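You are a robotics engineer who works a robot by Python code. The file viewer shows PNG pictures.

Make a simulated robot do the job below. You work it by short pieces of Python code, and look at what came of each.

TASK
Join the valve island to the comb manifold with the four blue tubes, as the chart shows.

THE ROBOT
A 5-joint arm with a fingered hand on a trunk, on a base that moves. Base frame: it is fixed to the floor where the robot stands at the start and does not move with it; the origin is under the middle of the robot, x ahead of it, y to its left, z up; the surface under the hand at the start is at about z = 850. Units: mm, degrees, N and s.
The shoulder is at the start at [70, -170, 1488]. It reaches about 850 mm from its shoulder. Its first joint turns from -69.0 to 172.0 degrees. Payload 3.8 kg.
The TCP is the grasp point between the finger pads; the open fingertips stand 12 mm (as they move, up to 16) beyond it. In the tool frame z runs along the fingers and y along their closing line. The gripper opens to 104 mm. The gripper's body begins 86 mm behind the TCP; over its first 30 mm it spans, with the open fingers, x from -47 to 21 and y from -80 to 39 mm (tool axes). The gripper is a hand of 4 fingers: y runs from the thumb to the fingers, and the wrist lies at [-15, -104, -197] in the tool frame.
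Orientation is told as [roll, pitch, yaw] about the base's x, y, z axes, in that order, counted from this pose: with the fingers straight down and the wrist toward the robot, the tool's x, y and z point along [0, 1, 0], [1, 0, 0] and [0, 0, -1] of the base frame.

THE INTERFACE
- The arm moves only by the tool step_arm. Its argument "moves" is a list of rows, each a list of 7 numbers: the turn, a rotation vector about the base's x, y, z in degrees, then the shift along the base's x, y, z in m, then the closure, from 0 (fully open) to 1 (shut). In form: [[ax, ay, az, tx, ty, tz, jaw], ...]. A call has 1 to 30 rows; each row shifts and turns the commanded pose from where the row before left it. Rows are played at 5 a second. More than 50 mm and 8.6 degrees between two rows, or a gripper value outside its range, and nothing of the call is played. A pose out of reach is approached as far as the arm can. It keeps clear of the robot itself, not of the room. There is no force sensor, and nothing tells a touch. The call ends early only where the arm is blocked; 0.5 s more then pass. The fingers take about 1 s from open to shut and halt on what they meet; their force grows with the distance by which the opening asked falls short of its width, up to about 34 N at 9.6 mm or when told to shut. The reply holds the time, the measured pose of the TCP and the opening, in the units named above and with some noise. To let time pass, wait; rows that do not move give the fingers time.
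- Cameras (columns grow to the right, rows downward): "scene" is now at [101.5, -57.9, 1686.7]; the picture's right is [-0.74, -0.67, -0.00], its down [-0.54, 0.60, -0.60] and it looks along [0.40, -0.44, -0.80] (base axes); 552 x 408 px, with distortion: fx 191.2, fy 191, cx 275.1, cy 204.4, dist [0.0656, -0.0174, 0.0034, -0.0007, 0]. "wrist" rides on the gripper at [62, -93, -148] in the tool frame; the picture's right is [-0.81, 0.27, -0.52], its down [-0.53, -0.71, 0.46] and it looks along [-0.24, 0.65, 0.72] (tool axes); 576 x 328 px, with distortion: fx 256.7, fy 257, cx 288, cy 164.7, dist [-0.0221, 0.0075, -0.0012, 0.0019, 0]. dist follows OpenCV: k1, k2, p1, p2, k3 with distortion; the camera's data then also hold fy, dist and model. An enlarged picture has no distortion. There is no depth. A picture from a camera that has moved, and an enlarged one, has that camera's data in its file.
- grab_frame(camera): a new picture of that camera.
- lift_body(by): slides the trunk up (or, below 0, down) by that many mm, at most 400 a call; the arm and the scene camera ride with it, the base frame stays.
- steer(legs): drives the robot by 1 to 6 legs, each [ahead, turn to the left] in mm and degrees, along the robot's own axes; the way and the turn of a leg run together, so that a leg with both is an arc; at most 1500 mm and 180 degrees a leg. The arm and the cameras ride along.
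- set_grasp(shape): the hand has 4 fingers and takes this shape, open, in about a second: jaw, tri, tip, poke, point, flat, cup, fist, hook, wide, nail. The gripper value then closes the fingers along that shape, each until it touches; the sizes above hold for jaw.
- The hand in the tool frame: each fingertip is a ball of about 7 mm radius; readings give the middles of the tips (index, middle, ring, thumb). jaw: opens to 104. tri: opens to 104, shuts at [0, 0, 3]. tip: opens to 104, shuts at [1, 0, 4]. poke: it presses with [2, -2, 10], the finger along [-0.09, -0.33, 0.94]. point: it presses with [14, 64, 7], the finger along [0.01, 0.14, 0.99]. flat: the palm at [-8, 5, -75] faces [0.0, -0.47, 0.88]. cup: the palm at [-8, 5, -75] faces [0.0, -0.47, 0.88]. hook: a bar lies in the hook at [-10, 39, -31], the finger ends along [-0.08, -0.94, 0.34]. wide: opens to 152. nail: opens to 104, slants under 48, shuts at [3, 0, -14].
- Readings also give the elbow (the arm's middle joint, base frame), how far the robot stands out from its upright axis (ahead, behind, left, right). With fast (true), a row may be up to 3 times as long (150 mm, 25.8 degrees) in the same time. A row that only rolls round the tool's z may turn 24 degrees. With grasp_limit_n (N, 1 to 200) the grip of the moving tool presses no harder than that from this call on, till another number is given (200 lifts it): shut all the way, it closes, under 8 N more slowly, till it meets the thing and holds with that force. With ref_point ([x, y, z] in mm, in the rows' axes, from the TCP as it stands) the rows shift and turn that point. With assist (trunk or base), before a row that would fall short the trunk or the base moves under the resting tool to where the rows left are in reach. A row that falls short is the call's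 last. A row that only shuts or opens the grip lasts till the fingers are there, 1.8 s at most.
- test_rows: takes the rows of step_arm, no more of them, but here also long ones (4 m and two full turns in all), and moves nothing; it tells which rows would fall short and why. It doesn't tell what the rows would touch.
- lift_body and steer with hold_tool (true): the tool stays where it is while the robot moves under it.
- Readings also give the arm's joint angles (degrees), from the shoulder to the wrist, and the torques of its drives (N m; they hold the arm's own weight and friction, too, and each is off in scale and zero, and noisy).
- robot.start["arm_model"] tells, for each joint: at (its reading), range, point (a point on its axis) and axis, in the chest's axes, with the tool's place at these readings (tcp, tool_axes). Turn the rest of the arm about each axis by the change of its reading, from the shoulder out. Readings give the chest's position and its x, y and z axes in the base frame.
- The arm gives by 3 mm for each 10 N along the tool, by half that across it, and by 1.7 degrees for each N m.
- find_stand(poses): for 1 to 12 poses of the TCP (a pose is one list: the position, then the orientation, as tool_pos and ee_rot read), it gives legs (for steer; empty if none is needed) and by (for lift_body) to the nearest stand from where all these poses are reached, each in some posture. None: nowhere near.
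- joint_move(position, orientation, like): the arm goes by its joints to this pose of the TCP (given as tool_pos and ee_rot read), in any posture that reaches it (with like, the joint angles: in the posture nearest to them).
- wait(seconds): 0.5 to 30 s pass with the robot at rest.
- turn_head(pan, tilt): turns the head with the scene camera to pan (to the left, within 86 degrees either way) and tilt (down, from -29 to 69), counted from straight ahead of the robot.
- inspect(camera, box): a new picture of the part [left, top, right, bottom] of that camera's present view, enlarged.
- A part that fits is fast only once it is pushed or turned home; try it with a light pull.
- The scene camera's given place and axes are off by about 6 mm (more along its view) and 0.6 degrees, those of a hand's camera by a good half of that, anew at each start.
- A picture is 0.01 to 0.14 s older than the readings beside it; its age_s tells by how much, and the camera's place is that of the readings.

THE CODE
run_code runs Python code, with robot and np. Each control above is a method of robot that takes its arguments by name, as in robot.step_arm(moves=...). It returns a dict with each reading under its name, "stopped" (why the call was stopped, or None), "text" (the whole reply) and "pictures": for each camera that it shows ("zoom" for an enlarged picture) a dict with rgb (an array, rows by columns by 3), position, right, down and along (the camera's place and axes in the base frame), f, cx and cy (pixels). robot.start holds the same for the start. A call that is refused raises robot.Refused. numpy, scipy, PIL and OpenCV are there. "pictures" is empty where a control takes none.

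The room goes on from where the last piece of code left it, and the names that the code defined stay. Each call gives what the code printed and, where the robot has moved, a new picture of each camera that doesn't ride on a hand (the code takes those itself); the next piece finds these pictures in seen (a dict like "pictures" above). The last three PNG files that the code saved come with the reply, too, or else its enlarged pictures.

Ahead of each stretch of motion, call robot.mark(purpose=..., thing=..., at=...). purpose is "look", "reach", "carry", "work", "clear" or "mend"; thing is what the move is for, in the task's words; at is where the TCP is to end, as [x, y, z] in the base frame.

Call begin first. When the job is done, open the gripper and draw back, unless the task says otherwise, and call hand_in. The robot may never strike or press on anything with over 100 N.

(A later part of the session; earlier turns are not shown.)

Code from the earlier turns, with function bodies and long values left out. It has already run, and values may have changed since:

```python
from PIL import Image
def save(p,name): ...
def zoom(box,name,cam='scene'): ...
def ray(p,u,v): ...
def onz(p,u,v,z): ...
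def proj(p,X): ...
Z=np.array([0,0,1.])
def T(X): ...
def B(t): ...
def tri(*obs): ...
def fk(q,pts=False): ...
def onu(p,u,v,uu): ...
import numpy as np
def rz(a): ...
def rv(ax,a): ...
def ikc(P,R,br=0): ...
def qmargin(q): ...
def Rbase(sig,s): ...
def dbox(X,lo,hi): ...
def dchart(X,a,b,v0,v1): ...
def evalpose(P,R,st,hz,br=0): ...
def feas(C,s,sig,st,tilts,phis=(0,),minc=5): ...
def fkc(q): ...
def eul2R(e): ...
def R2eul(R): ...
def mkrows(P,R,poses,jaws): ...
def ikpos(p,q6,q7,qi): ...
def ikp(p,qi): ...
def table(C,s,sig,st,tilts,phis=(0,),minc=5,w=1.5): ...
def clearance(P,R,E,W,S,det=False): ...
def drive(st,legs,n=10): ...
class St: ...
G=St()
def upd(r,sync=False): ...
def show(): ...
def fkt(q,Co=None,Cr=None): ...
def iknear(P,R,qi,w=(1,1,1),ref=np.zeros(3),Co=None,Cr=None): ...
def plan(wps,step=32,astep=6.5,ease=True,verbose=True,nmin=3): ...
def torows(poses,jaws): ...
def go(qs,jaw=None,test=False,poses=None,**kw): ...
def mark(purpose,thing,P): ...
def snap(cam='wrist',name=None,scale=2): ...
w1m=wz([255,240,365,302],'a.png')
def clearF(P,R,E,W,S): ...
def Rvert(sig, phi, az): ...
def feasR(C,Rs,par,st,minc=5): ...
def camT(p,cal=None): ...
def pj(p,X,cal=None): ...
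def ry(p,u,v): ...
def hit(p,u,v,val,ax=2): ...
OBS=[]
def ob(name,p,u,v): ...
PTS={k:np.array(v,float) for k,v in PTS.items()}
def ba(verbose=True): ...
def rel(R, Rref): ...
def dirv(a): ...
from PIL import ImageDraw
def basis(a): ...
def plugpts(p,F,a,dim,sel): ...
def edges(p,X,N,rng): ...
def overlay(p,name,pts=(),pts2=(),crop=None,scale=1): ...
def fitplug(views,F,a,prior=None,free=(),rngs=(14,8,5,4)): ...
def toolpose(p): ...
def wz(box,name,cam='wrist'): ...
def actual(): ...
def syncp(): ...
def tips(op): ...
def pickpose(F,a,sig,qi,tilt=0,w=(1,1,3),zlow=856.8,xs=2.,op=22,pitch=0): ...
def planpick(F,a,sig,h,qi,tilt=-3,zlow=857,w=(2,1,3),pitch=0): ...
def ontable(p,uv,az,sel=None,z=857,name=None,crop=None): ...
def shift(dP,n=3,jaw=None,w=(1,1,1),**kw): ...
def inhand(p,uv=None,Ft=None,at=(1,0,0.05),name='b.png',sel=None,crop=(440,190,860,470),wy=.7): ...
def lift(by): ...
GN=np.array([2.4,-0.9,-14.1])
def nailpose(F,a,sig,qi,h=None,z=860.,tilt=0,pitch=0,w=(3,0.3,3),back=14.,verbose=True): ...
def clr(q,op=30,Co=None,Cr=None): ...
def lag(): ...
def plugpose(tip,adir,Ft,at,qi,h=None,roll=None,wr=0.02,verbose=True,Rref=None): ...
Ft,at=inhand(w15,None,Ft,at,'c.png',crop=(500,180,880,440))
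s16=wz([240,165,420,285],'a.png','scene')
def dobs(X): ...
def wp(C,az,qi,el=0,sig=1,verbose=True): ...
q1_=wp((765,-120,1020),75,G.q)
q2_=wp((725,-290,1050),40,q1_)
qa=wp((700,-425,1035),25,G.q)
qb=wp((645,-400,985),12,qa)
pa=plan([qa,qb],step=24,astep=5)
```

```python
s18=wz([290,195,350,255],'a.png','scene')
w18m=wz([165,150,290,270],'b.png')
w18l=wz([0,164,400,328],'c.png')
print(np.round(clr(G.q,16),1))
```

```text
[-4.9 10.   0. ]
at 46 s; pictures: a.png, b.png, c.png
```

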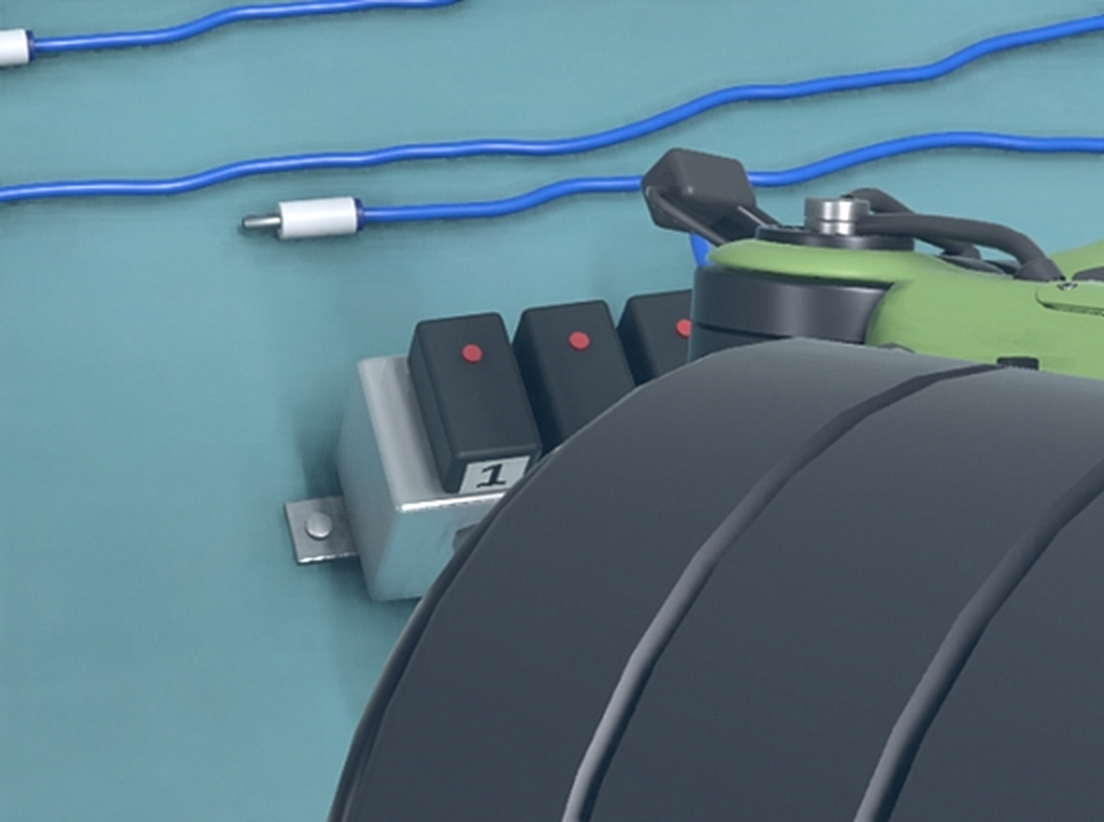

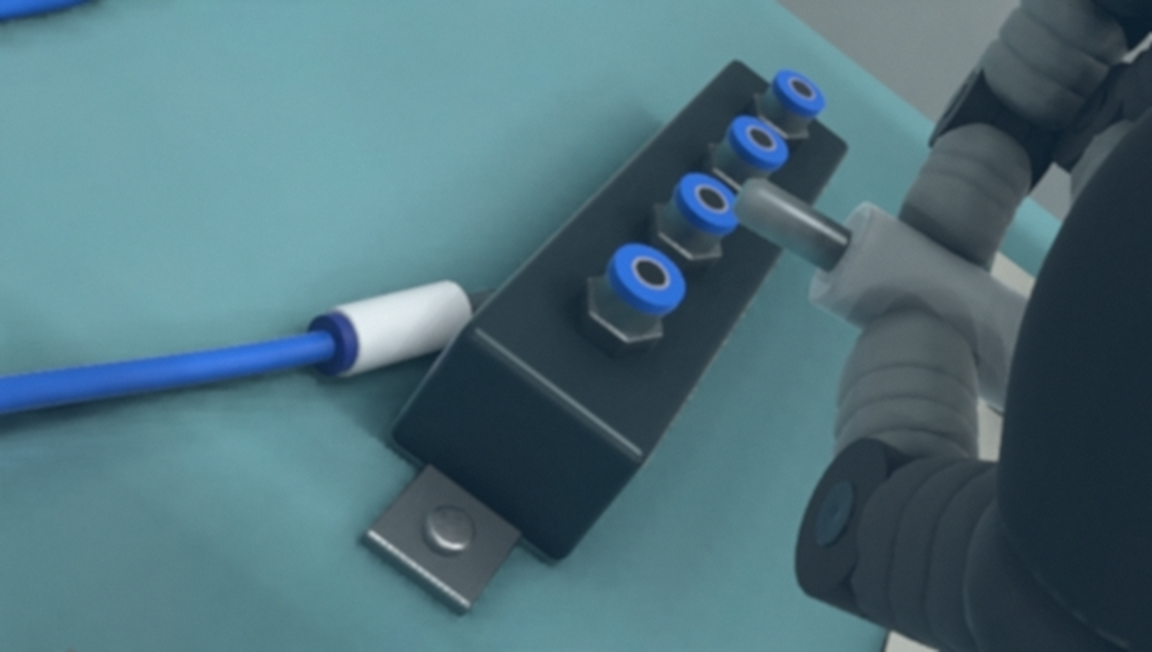

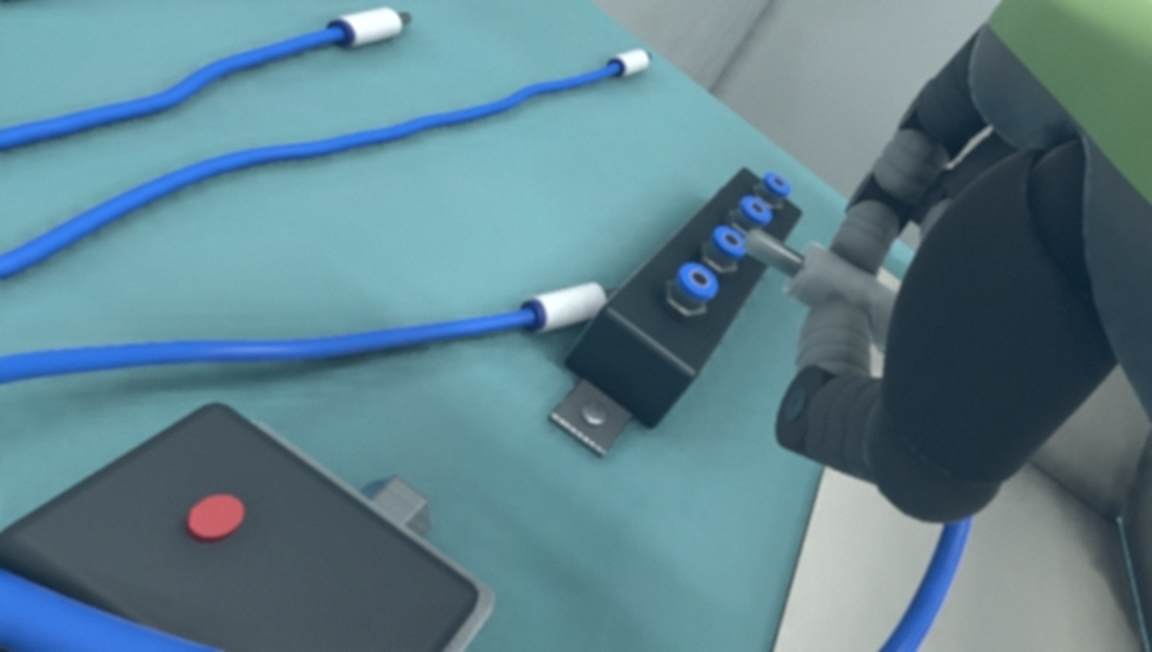

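```python
for n,uv in dict(mA=(650,272),mB=(711,199),mC=(761,137),mD=(801,89),mbolt=(450,527)).items():
    ob(n,w18m,*uv); PTS[n]=hit(w18m,*uv,900 if n!='mbolt' else 855)
ob('mD',w1m,840,300); ob('mbolt',w1m,220,315); ob('mC',s16,922,395); ob('mD',s16,966,388)
for n,uv in dict(red1=(471,353),red2=(579,341),red3=(684,327),bolt=(318,524),t3=(318,218)).items(): ob(n,s18,*uv)
ob('red4',w18l,216,517)
for n in ('mA','mB'): OBS[:]=[o for o in OBS if o[0]!=n]; PTS.pop(n)
ba()
print('free end',hit(w18m,340,343,857),hit(w18m,455,305,857))
def safe(pa,minc=0):
    c=min(clr(q,16)[0] for q in pa[1:]); 
    if c<minc: raise RuntimeError('clearance %.1f'%c)
    return pa
qa=wp((675,-350,1080),28,G.q); qb=wp((650,-255,1135),42,qa)
pa=plan([qa,qb],step=24,astep=5); print([round(clr(q,16)[0]) for q in pa])
```

```text
t4 [771.    8.2 858.9] [0.7 0.6 1.3]
t2 [843.  -46.4 858.9] [0.8 0.8 1.3]
t1 [914.5 -76.7 858.9] [1.  0.9 1.3]
t3 [ 818.6 -188.5  858.8] [0.8 0.9 1.3]
bolt [ 692.5 -162.2  856. ] [3.3 1.3 5.7]
red1 [ 701.1 -204.5  947.8] [3.3 1.6 4.7]
red2 [ 700.9 -240.2  948.3] [3.1 1.8 4.4]
red3 [ 702.2 -276.8  946.9] [2.8 1.9 3.9]
red4 [ 705.9 -315.4  942.3] [1.  1.2 2.2]
p1 [ 644.6 -204.6  897.9] [1.8 1.1 3.1]
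p2 [ 644.7 -240.5  897.9] [1.8 1.2 3.1]
p3 [ 644.9 -276.4  897.9] [1.8 1.5 3.1]
p4 [ 645.1 -312.4  897.9] [1.8 1.7 3.1]
chart [ 532.9 -267.  1116.2] [0.6 0.7 0.8]
mC [ 675.8 -561.   901.5] [0.7 2.6 1.8]
mD [ 675.7 -596.2  901.4] [0.7 2.1 1.5]
mbolt [ 675.6 -450.5  853.6] [0.6 1.8 2.1]
{'wrist': array([ 1.71,  0.76,  0.43,  0.03, -0.03, -0.19]), 'scene': array([ 1.91,  0.38,  4.64, -0.21, -0.19, -0.34])} [0.39 0.49 0.73 0.11 0.06 0.05 2.1  2.27 1.28 0.14 0.14 0.07] rms 0.62 max 2.5 141
free end [ 716.14 -467.92  857.  ] [ 705.76 -496.74  857.  ]
(675, -350, 1080) 28 q [-51.  67. 109. -99. 141.] miss 0.0 rel [-31.   0.  -0.] clear [46. 24.  0.]
(650, -255, 1135) 42 q [ -57.   77.  131. -109.  144.] miss 0.0 rel [-28.   0.   0.] clear [77. 19.  0.]
rows 12 min clearance [ 0.8 10.   0. ] at row 0 joint margin 5.7
[1, 11, 26, 38, 42, 46, 49, 56, 67, 73, 76, 77]
at 46 s; pictures: none, as the robot has not moved
```

```python
r=go(safe(pa,5))
w19=snap('wrist','a.png'); s19=wz([280,175,400,265],'b.png','scene')
```

```text
t 49.1 stopped None | TCP [ 652.6 -261.6 1122.4] cmd [ 653.2 -262.2 1123. ] rot err [ 0.4  -0.18 -0.13] | open 7.4 
 q [ -56.4   76.7  131.1 -109.7  144. ] tq [ 0.17  9.1   2.85 -0.56  0.03] stand [158.7   8.8  40.3] h 1489.7 
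 tips [[4.2, 9.9, -13.9], [-9.2, -2.9, -58.1], [-25.4, -3.8, -64.8], [1.6, -13.3, -15.8]]
at 49 s; pictures: scene, a.png, b.png
```

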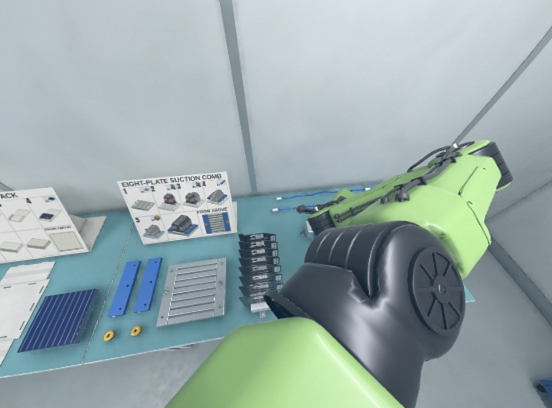

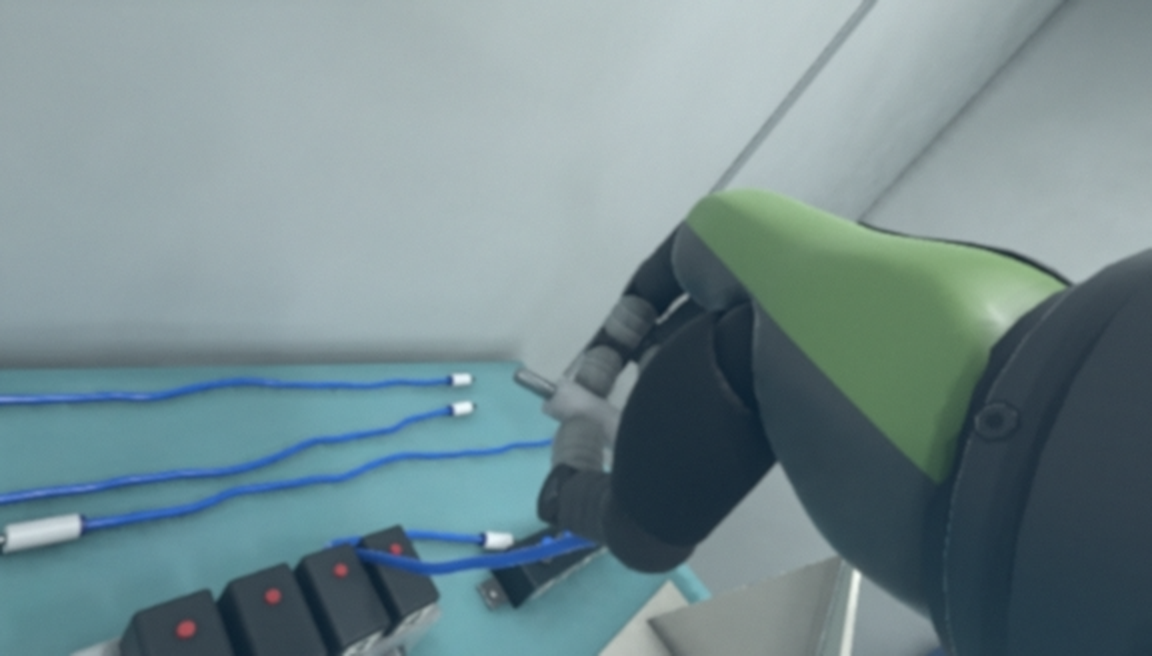

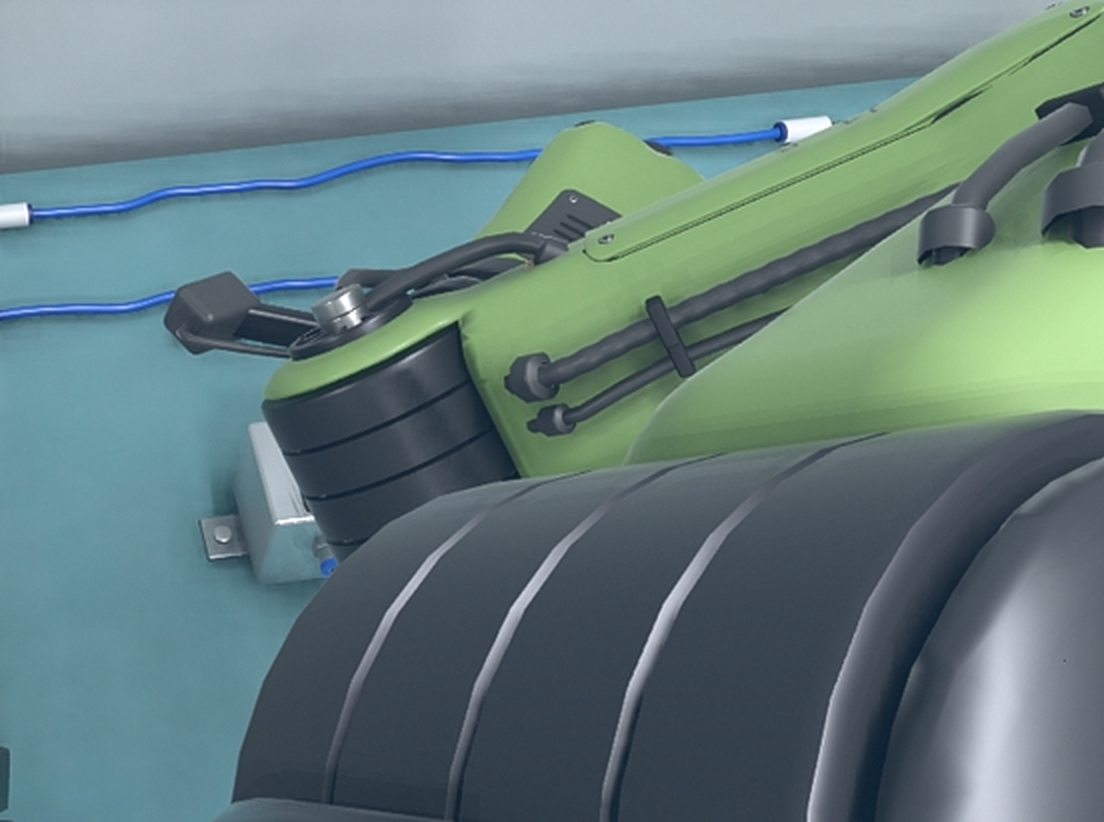

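```python
w19v=wz([60,230,300,328],'b.png')
qa=wp((615,-245,1040),35,G.q); qb=wp((598,-250,945),20,qa); qc=wp((595,-270,912),8,qb)
pa=plan([qa,qb,qc],step=22,astep=5); print([round(clr(q,16)[0]) for q in pa])
r=go(safe(pa,10))
w20=snap('wrist','a.png')
```

```text
(615, -245, 1040) 35 q [-47.  56. 122. -95. 131.] miss 0.0 rel [-12.   0.  -0.] clear [26. 14.  0.]
(598, -250, 945) 20 q [-35.  40. 103. -89. 128.] miss 0.0 rel [-5.  0. -0.] clear [43. 21.  5.]
(595, -270, 912) 8 q [-29.  36.  92. -90. 132.] miss 0.0 rel [-7.  0. -0.] clear [35.  8.  0.]
rows 15 min clearance [25.8 14.   0. ] at row 5 joint margin 6.3
[74, 65, 52, 41, 31, 26, 27, 33, 40, 46, 43, 44, 39, 36, 35]
t 52.4 stopped None | TCP [ 590.5 -274.9  897.9] cmd [ 593.  -272.8  898.1] rot err [ 0.1  -0.32 -0.14] | open 7.5 
 q [-29.6  36.   92.3 -89.9 133. ] tq [-1.22 10.04  3.61 -0.38  0.03] stand [158.6   9.   40.3] h 1489.9 
 tips [[4.2, 9.9, -13.9], [-9.2, -2.9, -58.1], [-25.4, -3.8, -64.8], [2.4, -12.9, -15.2]]
at 52 s; pictures: scene, b.png, a.png
```

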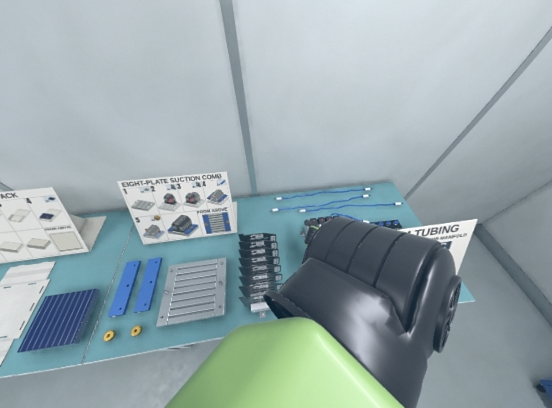

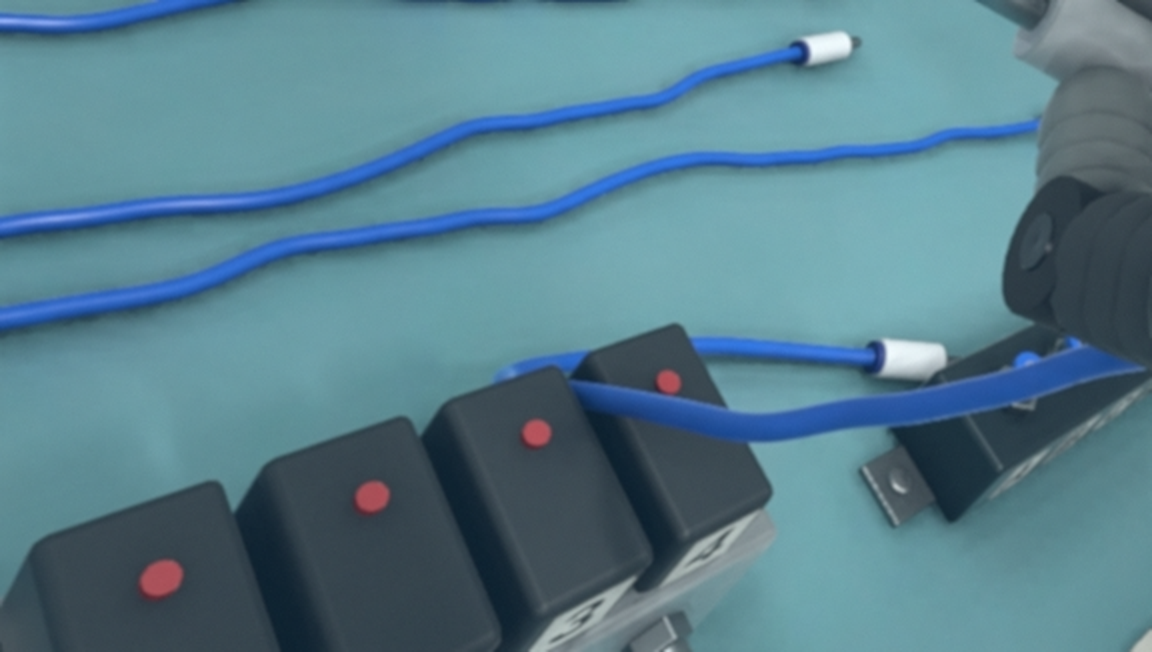

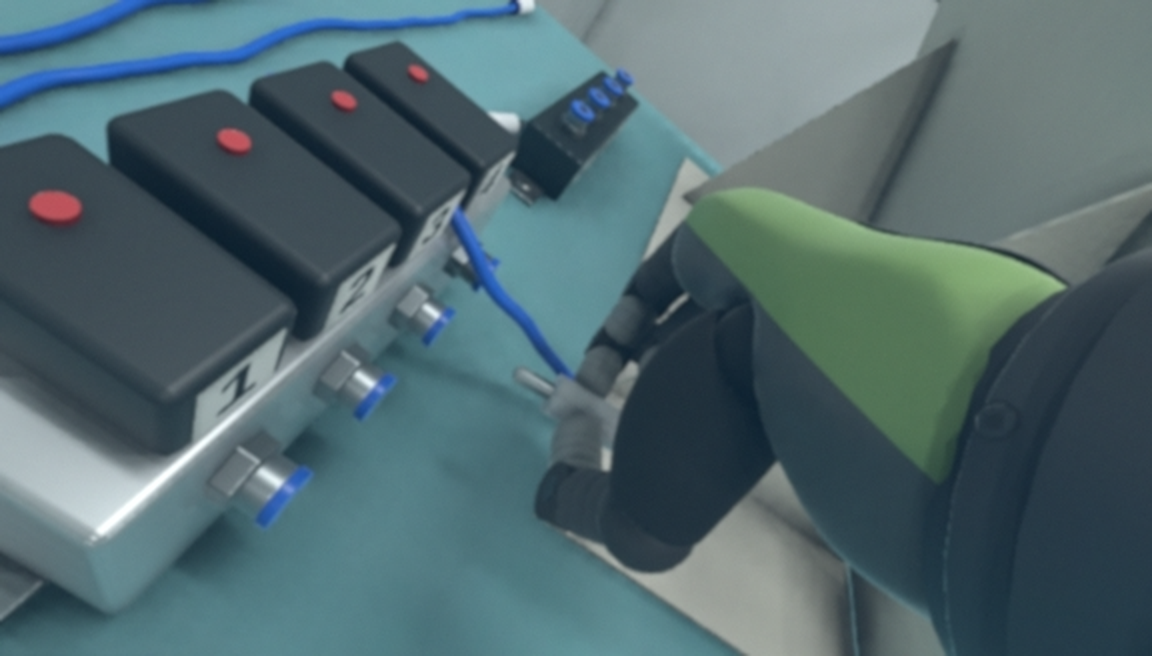

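```python
w20p=wz([100,110,320,275],'a.png')
for n,uv in dict(red1=(161,578),red2=(372,497),red3=(537,433),red4=(669,383),mbolt=(899,481)).items(): ob(n,w19v,*uv)
w20r=wz([0,0,280,158],'b.png')
import os; print(os.cpu_count())
try:
    import numba; print('numba')
except Exception as e: print(e)
```

```text
2
No module named 'numba'
at 52 s; pictures: a.png, b.png
```

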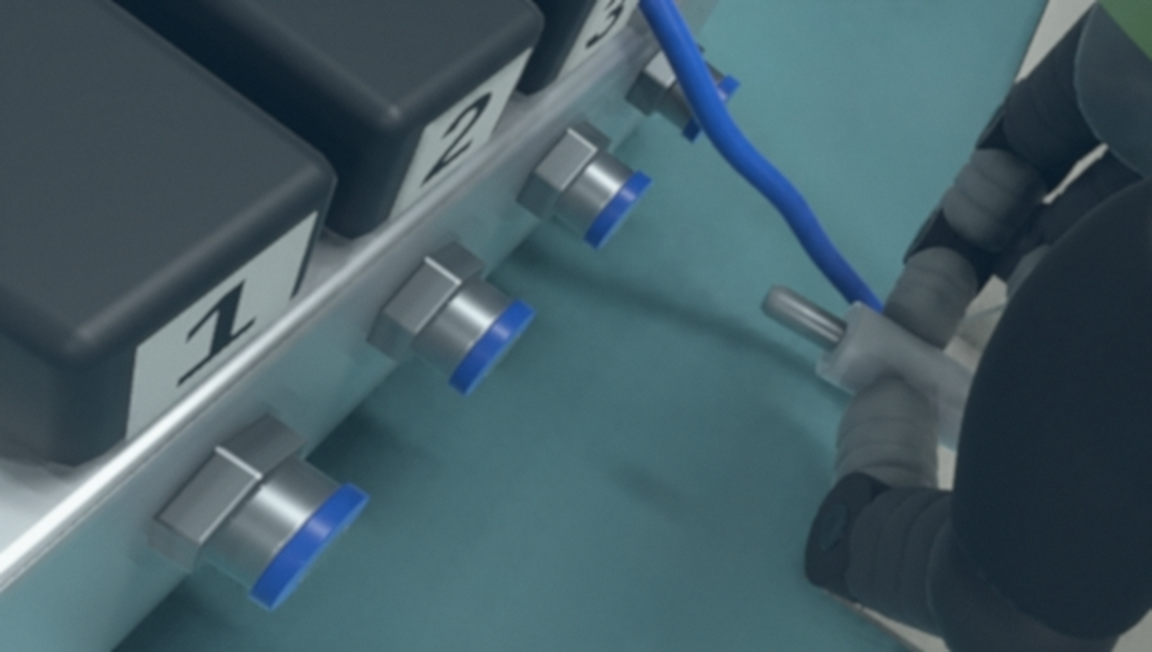

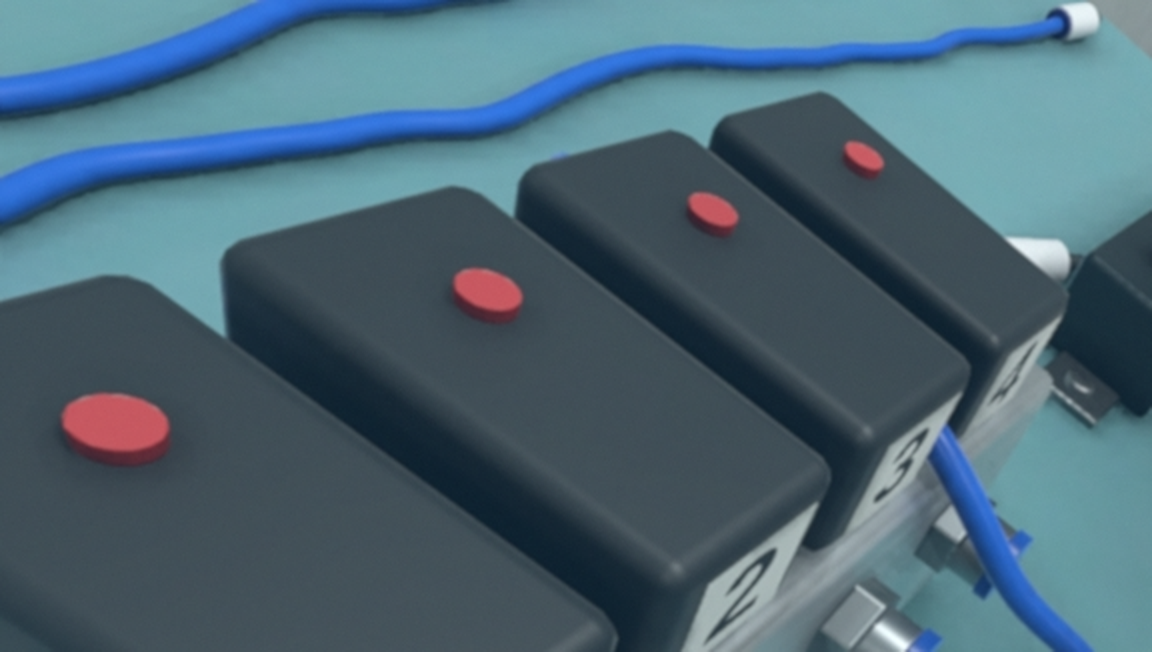

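```python
for n,uv in dict(p1=(319,552),p2=(499.5,353),p3=(624,213),p4=(715.5,112)).items(): ob(n,w20p,*uv)
for n,uv in dict(red1=(116,424),red2=(488,291),red3=(713,211),red4=(863,157),mbolt=(1078,381)).items(): ob(n,w20r,*uv)
ba()
rod=r'''
import numpy as np
from scipy.optimize import minimize
NS=32; LT=480.; DS=LT/NS
BOX=[((663,-345,800),(721,-175,917))]+[((668,v-14.5,900),(716,v+14.5,942)) for v in (-206,-242,-278,-314)]+[((655,-616,800),(695,-462,886)),((667,-605,880),(684,-482,901)),((683,-361,880),(700,-345,898)),((400,-490,800),(520,-484,960))]
BLO=np.array([b[0] for b in BOX],float); BHI=np.array([b[1] for b in BOX],float)
def sdf(X):
    c=(BLO+BHI)/2; h=(BHI-BLO)/2; d=X[:,None]-c; q=np.abs(d)-h; o=np.maximum(q,0); n=np.linalg.norm(o,axis=-1); ins=n<1e-9
    s=np.where(ins,q.max(-1),n); g=np.where(ins[...,None],np.eye(3)[q.argmax(-1)],o/np.maximum(n,1e-9)[...,None])*np.sign(d)
    s=np.concatenate([s,(X[:,2]-850)[:,None],(956-X[:,0])[:,None]],1); g=np.concatenate([g,np.tile([[[0,0,1.],[-1,0,0]]],(len(X),1,1))],1)
    return s,g
class Rod:
    # nodes 0,1: near plug (face, rear); nodes 2..NS+1 tube; last: far plug's face
    def __init__(s,pts,Lg=80.,mu=0.6,mp=120.):
        pts=np.array(pts,float); s.l=np.r_[30,np.full(NS,DS),30]; t=np.r_[0,np.cumsum(np.linalg.norm(np.diff(pts,axis=0),axis=1))]; tt=np.r_[0,np.cumsum(s.l)]; tt*=t[-1]/tt[-1]
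        s.X=np.stack([np.interp(tt,t,pts[:,k]) for k in range(3)],1); s.EI=Lg**3; s.mu=mu
        s.m=np.full(NS+3,DS); s.m[[0,1,-2,-1]]=mp/2; s.r=np.full(NS+3,3.); s.r[[0,1,-2,-1]]=7
        n=NS+3; A=np.zeros((2*n-1,n)); 
        for i in range(n): A[2*i,i]=1
        for i in range(n-1): A[2*i+1,i:i+2]=.5
        s.A=A; s.rr=np.maximum(3,np.minimum(7,A@s.r)); s.rr[[3,-4]]=3; s.kc=40.; s.ks=400.
    def step(s,fix):
        n=len(s.X); X0=s.X.copy(); Y0=s.A@X0; d,g=sdf(Y0); pen=np.maximum(s.rr[:,None]-d,0); N=s.kc*pen.sum(1); nn=g[np.arange(len(Y0)),pen.argmax(1)]
        fr=np.array([i for i in range(n) if i not in fix]); X=X0.copy()
        for i,p in fix.items(): X[i]=p
        for it in range(40):
            E,Gd,H=s.egh(X,X0,Y0,N,nn,True); idx=(fr[:,None]*3+np.arange(3)).ravel(); dx=-np.linalg.solve(H[np.ix_(idx,idx)],Gd.ravel()[idx]).reshape(-1,3)
            mx=np.abs(dx).max(); a=min(1,5/mx)
            for k in range(8):
                Xn=X.copy(); Xn[fr]+=a*dx
                if s.egh(Xn,X0,Y0,N,nn)<E: break
                a/=2
            X=Xn
            if mx<0.05: break
        s.X=X
    def egh(s,X,X0,Y0,N,nn,der=False):
        n=len(X); e=np.diff(X,axis=0); L=np.linalg.norm(e,axis=1); t=e/L[:,None]
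        if not hasattr(s,'D2'):
            D=(np.eye(n,k=1)-np.eye(n))[:-1]; s.D=D; Dn=D/s.l[:,None]; s.D2=Dn[1:]-Dn[:-1]; w=np.full(n-2,s.EI/DS); w[[0,-1]]*=2; s.K=s.D2.T@(w[:,None]*s.D2); s.K3=np.kron(s.K,np.eye(3)); s.A3=np.kron(s.A,np.eye(3)); s.D3=np.kron(D,np.eye(3))
        Y=s.A@X; d,g=sdf(Y); pen=np.maximum(s.rr[:,None]-d,0); dy=Y-Y0; dy=dy-nn*(dy*nn).sum(1)[:,None]; sl=np.sqrt((dy**2).sum(1)+0.02)
        KX=s.K@X; E=.5*(X*KX).sum()+.5*s.ks*((L-s.l)**2).sum()+s.m@(X[:,2]-850)+.5*s.kc*(pen**2).sum()+s.mu*N@sl+.5*0.05*((X-X0)**2).sum()
        if not der: return E
        Gd=KX+s.D.T@(s.ks*(L-s.l)[:,None]*t)+0.05*(X-X0)+s.A.T@(-s.kc*(pen[...,None]*g).sum(1)+(s.mu*N/sl)[:,None]*dy); Gd[:,2]+=s.m
        from scipy.linalg import block_diag
        tt=t[:,:,None]*t[:,None,:]; Hs=s.ks*(tt+np.maximum(1-s.l/L,0)[:,None,None]*(np.eye(3)-tt))
        Hc=s.kc*np.einsum('ab,abi,abj->aij',(pen>0)*1.,g,g)+(s.mu*N/sl)[:,None,None]*(np.eye(3)-nn[:,:,None]*nn[:,None,:])
        H=s.K3+s.D3.T@block_diag(*Hs)@s.D3+s.A3.T@block_diag(*Hc)@s.A3+0.05*np.eye(3*n)
        return E,Gd,H
    def carry(s,wps,end=0,other=False,ds=6.):
        i0,i1=(0,1) if end==0 else (len(s.X)-1,len(s.X)-2); oth={}
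        if other: oth={j:s.X[j].copy() for j in ((len(s.X)-1,len(s.X)-2) if end==0 else (0,1))}
        out=[]
        for c,a in wps:
            c0=(s.X[i0]+s.X[i1])/2; a0=(s.X[i0]-s.X[i1]); a0/=np.linalg.norm(a0); c=np.array(c,float); a=np.array(a,float)
            n=int(max(np.linalg.norm(c-c0)/ds,np.degrees(np.arccos(np.clip(a@a0,-1,1)))/4))+1
            for k in range(n+2):
                f=min(1,(k+1)/n); cc=c0+(c-c0)*f; aa=a0+(a-a0)*f; aa/=np.linalg.norm(aa); s.step({i0:cc+aa*15,i1:cc-aa*15,**oth})
            out.append(s.X.copy())
        return out
'''
open('rod.py','w').write(rod); exec(rod)
def drawrods(states,name,cols=None):
    im=Image.new('RGB',(1300,640),'white'); d=ImageDraw.Draw(im)
    def top(p): return ((60-p[1])*1.0,(980-p[0])*1.0)
    def side(p): return (830+(p[0]-500),(1300-p[2])*1.2)
    for lo,hi in zip(BLO,BHI):
        a,b=top(lo),top(hi); d.rectangle([min(a[0],b[0]),min(a[1],b[1]),max(a[0],b[0]),max(a[1],b[1])],outline='gray')
        a,b=side(lo),side(hi); d.rectangle([min(a[0],b[0]),min(a[1],b[1]),max(a[0],b[0]),min(540,max(a[1],b[1]))],outline='gray')
    d.line([top((536,-266,0)),top((536,-703,0))],fill='gray'); d.line([side((500,0,850)),side((960,0,850))],fill='gray')
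    C=cols or ['black','red','orange','green','cyan','blue','magenta','brown','purple','olive']
    for k,X in enumerate(states):
        for f in (top,side):
            d.line([f(p) for p in X],fill=C[k%len(C)],width=2); d.line([f(p) for p in X[:2]],fill=C[k%len(C)],width=7); d.line([f(p) for p in X[-2:]],fill=C[k%len(C)],width=7)
    im.save(name)
import time,copy; t0=time.time()
r4=Rod([(770,23,857),(765,-100,853),(750,-300,853),(727,-515,857)])
hist=[((770,0,960),dirv(87)),((765,-120,1020),dirv(75)),((725,-290,1050),dirv(40)),((700,-425,1035),dirv(25)),((645,-400,985),dirv(12)),((675,-350,1080),dirv(28)),((650,-255,1135),dirv(42)),((615,-245,1040),dirv(35)),((598,-250,945),dirv(20)),((595,-270,912),dirv(8))]
S=r4.carry(hist); print(time.time()-t0); drawrods([S[2],S[4],S[6],S[9]],'a.png')
```

```text
t4 [771.4   8.9 859.8] [0.5 0.6 1.2]
t2 [843.6 -45.5 859.8] [0.7 0.7 1.2]
t1 [915.1 -75.7 859.8] [0.8 0.8 1.2]
t3 [ 819.4 -187.6  859.7] [0.6 0.8 1.2]
bolt [ 694.1 -161.8  855.5] [3.2 1.2 5.6]
red1 [ 706.6 -205.6  942.4] [0.9 0.8 1.6]
red2 [ 705.4 -241.5  944.4] [0.7 0.8 1.2]
red3 [ 705.  -277.3  945.3] [0.6 0.8 1.1]
red4 [ 705.3 -314.2  945.2] [0.4 0.8 1. ]
p1 [ 647.5 -204.3  894.5] [0.4 0.6 0.9]
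p2 [ 647.8 -240.8  894.5] [0.4 0.6 0.9]
p3 [ 648.1 -277.3  894.5] [0.4 0.6 0.9]
p4 [ 648.4 -313.9  894.5] [0.4 0.8 0.9]
chart [ 533.8 -267.1 1116.4] [0.5 0.6 0.7]
mC [ 676.3 -558.   904. ] [0.6 2.4 1.6]
mD [ 676.3 -593.2  903.5] [0.6 1.9 1.4]
mbolt [ 676.4 -449.1  854.9] [0.5 1.5 1.5]
{'wrist': array([ 2.12,  0.7 ,  0.5 ,  0.15, -0.1 , -0.12]), 'scene': array([ 3.59, -0.55,  5.62, -0.21, -0.34, -0.42])} [0.37 0.35 0.57 0.09 0.05 0.04 1.97 2.13 1.14 0.13 0.13 0.07] rms 0.74 max 2.7 26
4.844303607940674
at 52 s; pictures: a.png
```

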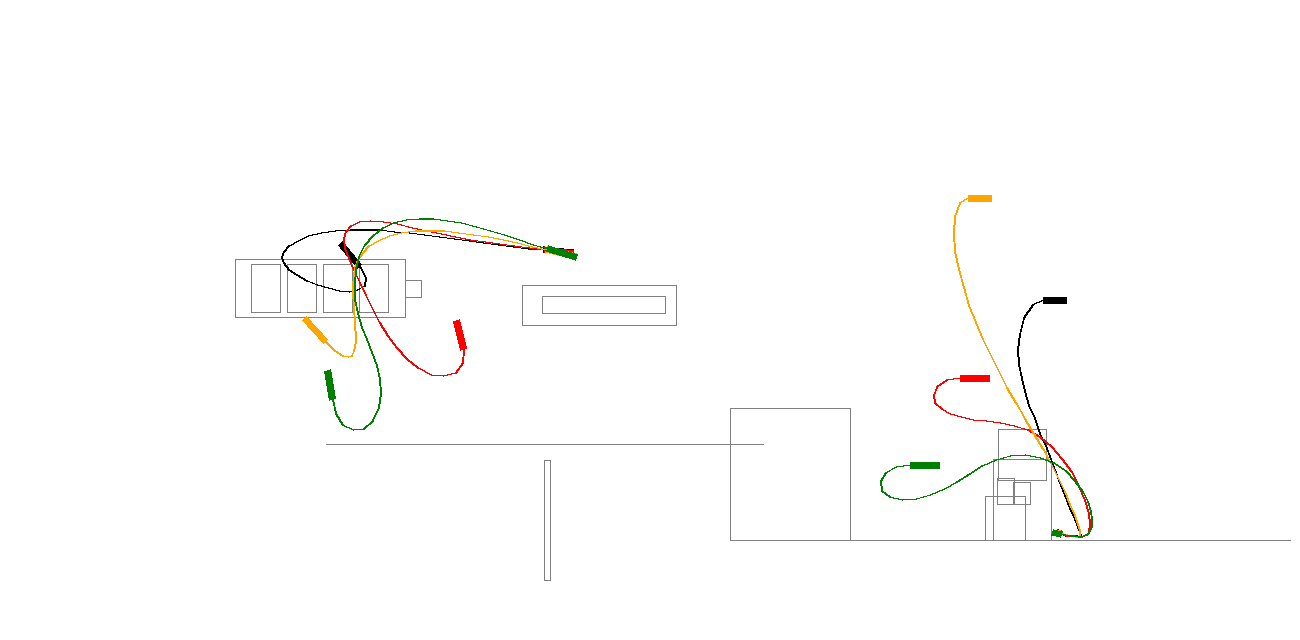

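```python
import copy
res=[]
for top in [(660,-400,1170),(670,-430,1200),(690,-440,1230),(640,-440,1200)]:
    q=wp(top,25,np.array([-55,75,120,-110,140.]))
    rr=copy.deepcopy(r4)
    S=rr.carry([((635,-300,1080),dirv(20)),(top,dirv(25)),((650,-405,1020),dirv(15)),((608,-340,940),dirv(5)),((610,-314,895),dirv(0)),((634,-314,895),dirv(0))])
    res+= [S[1],S[-1]]
drawrods(res,'a.png')
```

```text
(660, -400, 1170) 25 q [ -66.   83.  111. -115.   99.] miss 0.4 rel [-26. -69. -55.] clear [52. 23.  0.]
(670, -430, 1200) 25 q [ -66.   84.  105. -115.   69.] miss 0.5 rel [ -6. -94. -59.] clear [35. 23.  0.]
(690, -440, 1230) 25 q [ -66.   86.  100. -115.   51.] miss 0.5 rel [   4. -108.  -57.] clear [45. 23.  0.]
(640, -440, 1200) 25 q [ -66.   81.  106. -115.   43.] miss 0.6 rel [  15. -108.  -53.] clear [-10.  23.   0.]
at 52 s; pictures: a.png
```

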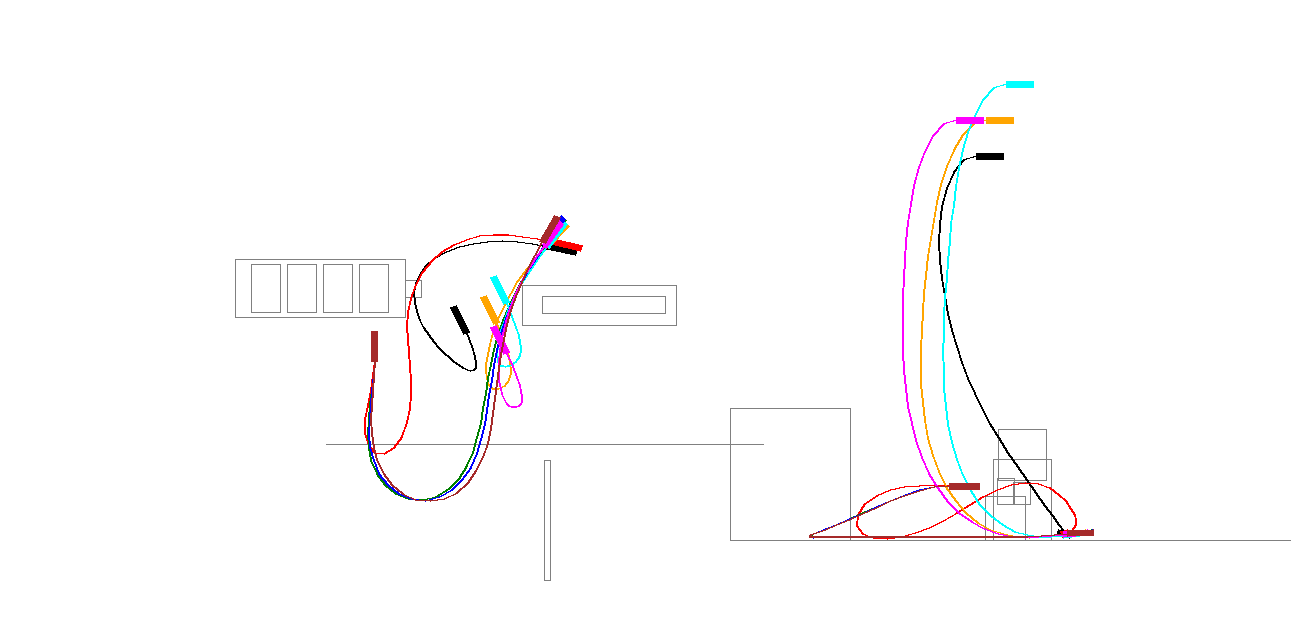

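```python
for top in [(670,-410,1160),(690,-420,1175)]:
  for az in (30,45,60,75):
    for el in (-20,0,20):
        q=wp(top,az,np.array([-50,75,115,-95,120.]),el=el,verbose=False); P,R=fkt(q)[:2]; a=R@at
        print(top,az,el,'q',q.round(0),'miss',np.linalg.norm(P+R@GN-top).round(0),'az,el',np.degrees([np.arctan2(a[1],a[0]),np.arcsin(a[2])]).round(0),np.round(clr(q,16),0))
```

```text
(670, -410, 1160) 30 -20 q [ -65.   80.  108. -114.  135.] miss 0.0 az,el [ 30. -22.] [45. 11.  0.]
(670, -410, 1160) 30 0 q [ -66.   79.  108. -113.  157.] miss 0.0 az,el [30. -2.] [38. 11.  0.]
(670, -410, 1160) 30 20 q [ -65.   77.  108. -113.  172.] miss 0.0 az,el [29. 14.] [35. 11.  0.]
(670, -410, 1160) 45 -20 q [ -66.   80.  108. -113.  134.] miss 0.0 az,el [ 32. -24.] [44. 11.  0.]
(670, -410, 1160) 45 0 q [ -66.   79.  108. -113.  155.] miss 0.0 az,el [30. -3.] [39. 11.  0.]
(670, -410, 1160) 45 20 q [ -66.   78.  108. -113.  172.] miss 0.0 az,el [30. 14.] [35. 11.  0.]
(670, -410, 1160) 60 -20 q [ -66.   81.  108. -113.  130.] miss 0.0 az,el [ 32. -28.] [45. 11.  0.]
(670, -410, 1160) 60 0 q [ -66.   79.  108. -114.  153.] miss 0.0 az,el [30. -5.] [39. 11.  0.]
(670, -410, 1160) 60 20 q [ -66.   78.  108. -113.  172.] miss 0.0 az,el [30. 14.] [35. 11.  0.]
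(670, -410, 1160) 75 -20 q [ -66.   81.  108. -113.  123.] miss 0.0 az,el [ 33. -35.] [46. 11.  0.]
(670, -410, 1160) 75 0 q [ -66.   79.  108. -114.  150.] miss 0.0 az,el [31. -8.] [40. 11.  0.]
(670, -410, 1160) 75 20 q [ -66.   78.  108. -113.  172.] miss 0.0 az,el [30. 14.] [35. 11.  0.]
(690, -420, 1175) 30 -20 q [ -65.   82.  105. -114.  136.] miss 0.0 az,el [ 30. -22.] [48. 11.  0.]
(690, -420, 1175) 30 0 q [ -66.   81.  105. -113.  156.] miss 0.0 az,el [31. -2.] [41. 11.  0.]
(690, -420, 1175) 30 20 q [ -64.   79.  104. -113.  172.] miss 0.0 az,el [30. 15.] [40. 11.  0.]
(690, -420, 1175) 45 -20 q [ -66.   82.  105. -113.  135.] miss 0.0 az,el [ 30. -23.] [47. 11.  0.]
(690, -420, 1175) 45 0 q [ -66.   81.  105. -114.  156.] miss 0.0 az,el [31. -2.] [42. 11.  0.]
(690, -420, 1175) 45 20 q [ -66.   80.  105. -113.  172.] miss 0.0 az,el [31. 14.] [37. 11.  0.]
(690, -420, 1175) 60 -20 q [ -66.   83.  105. -113.  132.] miss 0.0 az,el [ 30. -26.] [48. 11.  0.]
(690, -420, 1175) 60 0 q [ -66.   81.  105. -114.  156.] miss 0.0 az,el [31. -3.] [42. 11.  0.]
(690, -420, 1175) 60 20 q [ -66.   80.  105. -113.  172.] miss 0.0 az,el [31. 14.] [37. 11.  0.]
(690, -420, 1175) 75 -20 q [ -66.   83.  105. -113.  126.] miss 0.0 az,el [ 30. -32.] [50. 11.  0.]
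(690, -420, 1175) 75 0 q [ -66.   81.  105. -114.  154.] miss 0.0 az,el [30. -4.] [42. 11.  0.]
(690, -420, 1175) 75 20 q [ -66.   80.  105. -113.  172.] miss 0.0 az,el [31. 14.] [37. 11.  0.]
at 52 s; pictures: none, as the robot has not moved
```

```python
def av(az,el=0): return dirv(az)*np.cos(np.radians(el))+Z*np.sin(np.radians(el))
RM=[]
for Lg,mu in [(70,0.8),(80,0.6),(95,0.5)]:
    rr=Rod([(770,23,857),(765,-100,853),(750,-300,853),(727,-515,857)],Lg=Lg,mu=mu); rr.carry(hist); RM.append(rr)
route=[((630,-280,1030),av(18)),((670,-340,1135),av(28,-5)),((690,-440,1160),av(25,-5)),((668,-420,1070),av(20)),((635,-375,990),av(10)),((606,-335,935),av(3)),((610,-314,895),av(0)),((634,-314,895),av(0))]
q=G.q
for c,a_ in route[:-1]: q=wp(c,np.degrees(np.arctan2(a_[1],a_[0])).round(),q,el=np.degrees(np.arcsin(a_[2])))
res=[]
for r0 in RM:
    rr=copy.deepcopy(r0); S=rr.carry(route); res+=[S[2],S[-1]]
drawrods(res,'a.png')
```

```text
(630, -280, 1030) 18.0 q [ -36.   50.  111. -105.  132.] miss 0.0 rel [-18.   0.  -0.] clear [36. 14.  0.]
(670, -340, 1135) 28.0 q [ -51.   72.  115. -114.  137.] miss 0.0 rel [-40.   0.   0.] clear [68. 12.  0.]
(690, -440, 1160) 25.0 q [ -62.   77.  100. -110.  148.] miss 0.0 rel [-55.   0.   1.] clear [42. 11.  0.]
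(668, -420, 1070) 20.0 q [-51.  65.  97. -96. 144.] miss 0.0 rel [-36.   1.  -1.] clear [23. 11.  0.]
(635, -375, 990) 10.0 q [-37.  50.  92. -95. 136.] miss 0.0 rel [-24.   1.  -1.] clear [8. 9. 0.]
(606, -335, 935) 3.0 q [-30.  41.  87. -93. 136.] miss 0.0 rel [-16.   1.  -0.] clear [8. 9. 0.]
(610, -314, 895) 0.0 q [-23.  36.  78. -88. 134.] miss 0.0 rel [-12.   0.  -0.] clear [7. 8. 0.]
at 52 s; pictures: a.png
```

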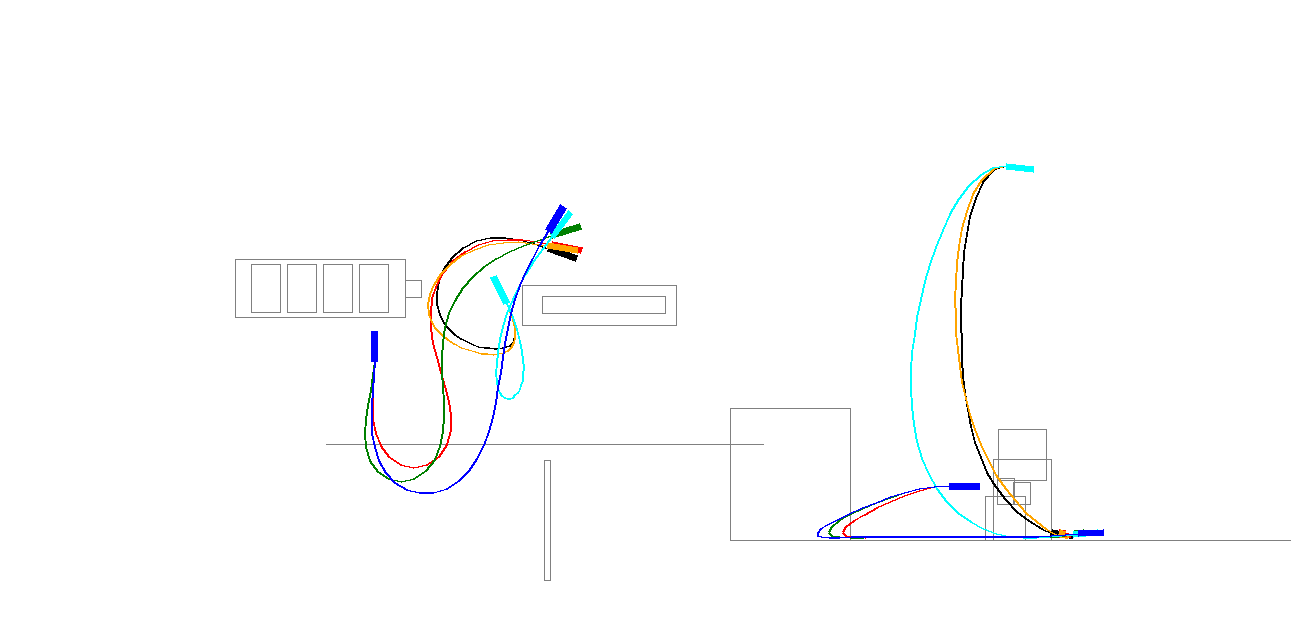

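```python
def route_q(route,q=None,sig=1,verbose=False):
    q=G.q if q is None else q; out=[]
    for c,a_ in route:
        q=wp(c,np.degrees(np.arctan2(a_[1],a_[0])).round(1),q,el=np.degrees(np.arcsin(a_[2])),sig=sig,verbose=verbose); out.append(q)
    return out
mark('mend','first blue tube, out of the slot between the valves',(690,-440,1150))
pa=plan(route_q(route[:3]),step=26,astep=5.5)
r=go(safe(pa,10))
w21=snap('wrist','a.png')
```

```text
rows 17 min clearance [35.7  8.   0. ] at row 0 joint margin 1.1
NOT RUN would fall short: row 13, 16 (row 13: joint 4 at its end (1 is at the shoulder); short by 26.0 mm and 4.0 degrees; no clear posture reaches the last pose from here; with assist the robot looks for a place from which the rows are in reach)
fingertips at the last pose, as now bent (base frame): [[458.0, -685.0, 1169.0], [445.0, -642.0, 1185.0], [429.0, -636.0, 1189.0], [455.0, -671.0, 1151.0]]
at 52 s; pictures: scene, a.png
```

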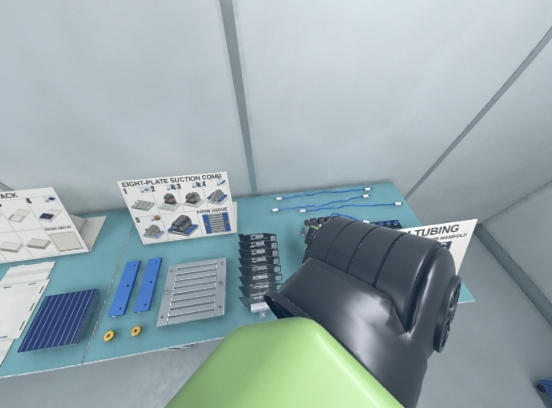

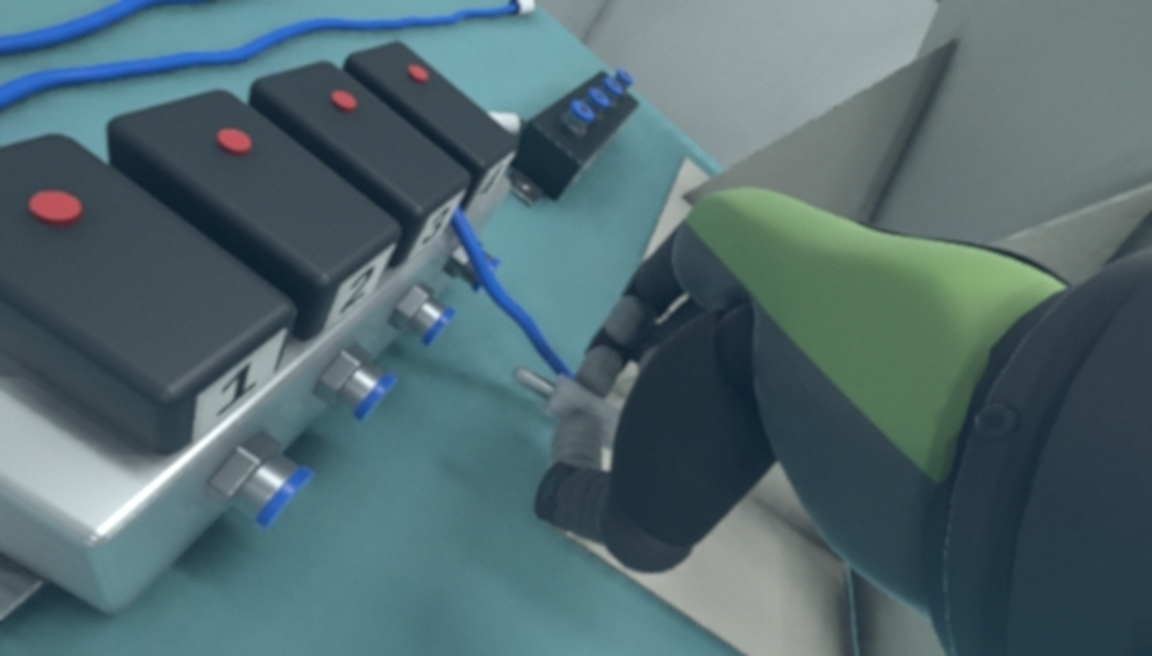

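```python
QLO=np.array([-64,3,2,-108.,-168]); QHI=np.array([167,144,141,110,168.])
route[1]=((685,-335,1115),av(33,-3)); route[2]=((705,-445,1155),av(28,-3))
qs=route_q(route[:3],verbose=True)
pa=plan(qs,step=26,astep=5.5); go(pa,test=True)
res=[]
for r0 in RM:
    rr=copy.deepcopy(r0); S=rr.carry(route); res+=[S[2],S[-1]]
drawrods(res,'a.png')
```

```text
(630, -280, 1030) 18.0 q [ -36.   50.  111. -105.  132.] miss 0.0 rel [-18.   0.  -0.] clear [36. 14.  0.]
(685, -335, 1115) 33.0 q [ -53.   73.  114. -104.  140.] miss 0.0 rel [-36.   0.   0.] clear [65. 12.  0.]
(705, -445, 1155) 28.0 q [ -64.   79.   98. -104.  151.] miss 0.0 rel [-54.   0.   0.] clear [44. 11.  0.]
rows 17 min clearance [36.  8.  0.] at row 0 joint margin 0.2
[ 5.5 27.4] would fall short: row 13 (row 13: the arm can't take that pose from this posture; short by 27.0 mm and 4.0 degrees; no clear posture reaches the last pose from here; with assist the robot looks for a place from which the rows are in reach)
fingertips at the last pose, as now bent (base frame): [[470.0, -696.0, 1164.0], [454.0, -654.0, 1180.0], [438.0, -649.0, 1184.0], [467.0, -682.0, 1146.0]]
at 52 s; pictures: scene, a.png
```

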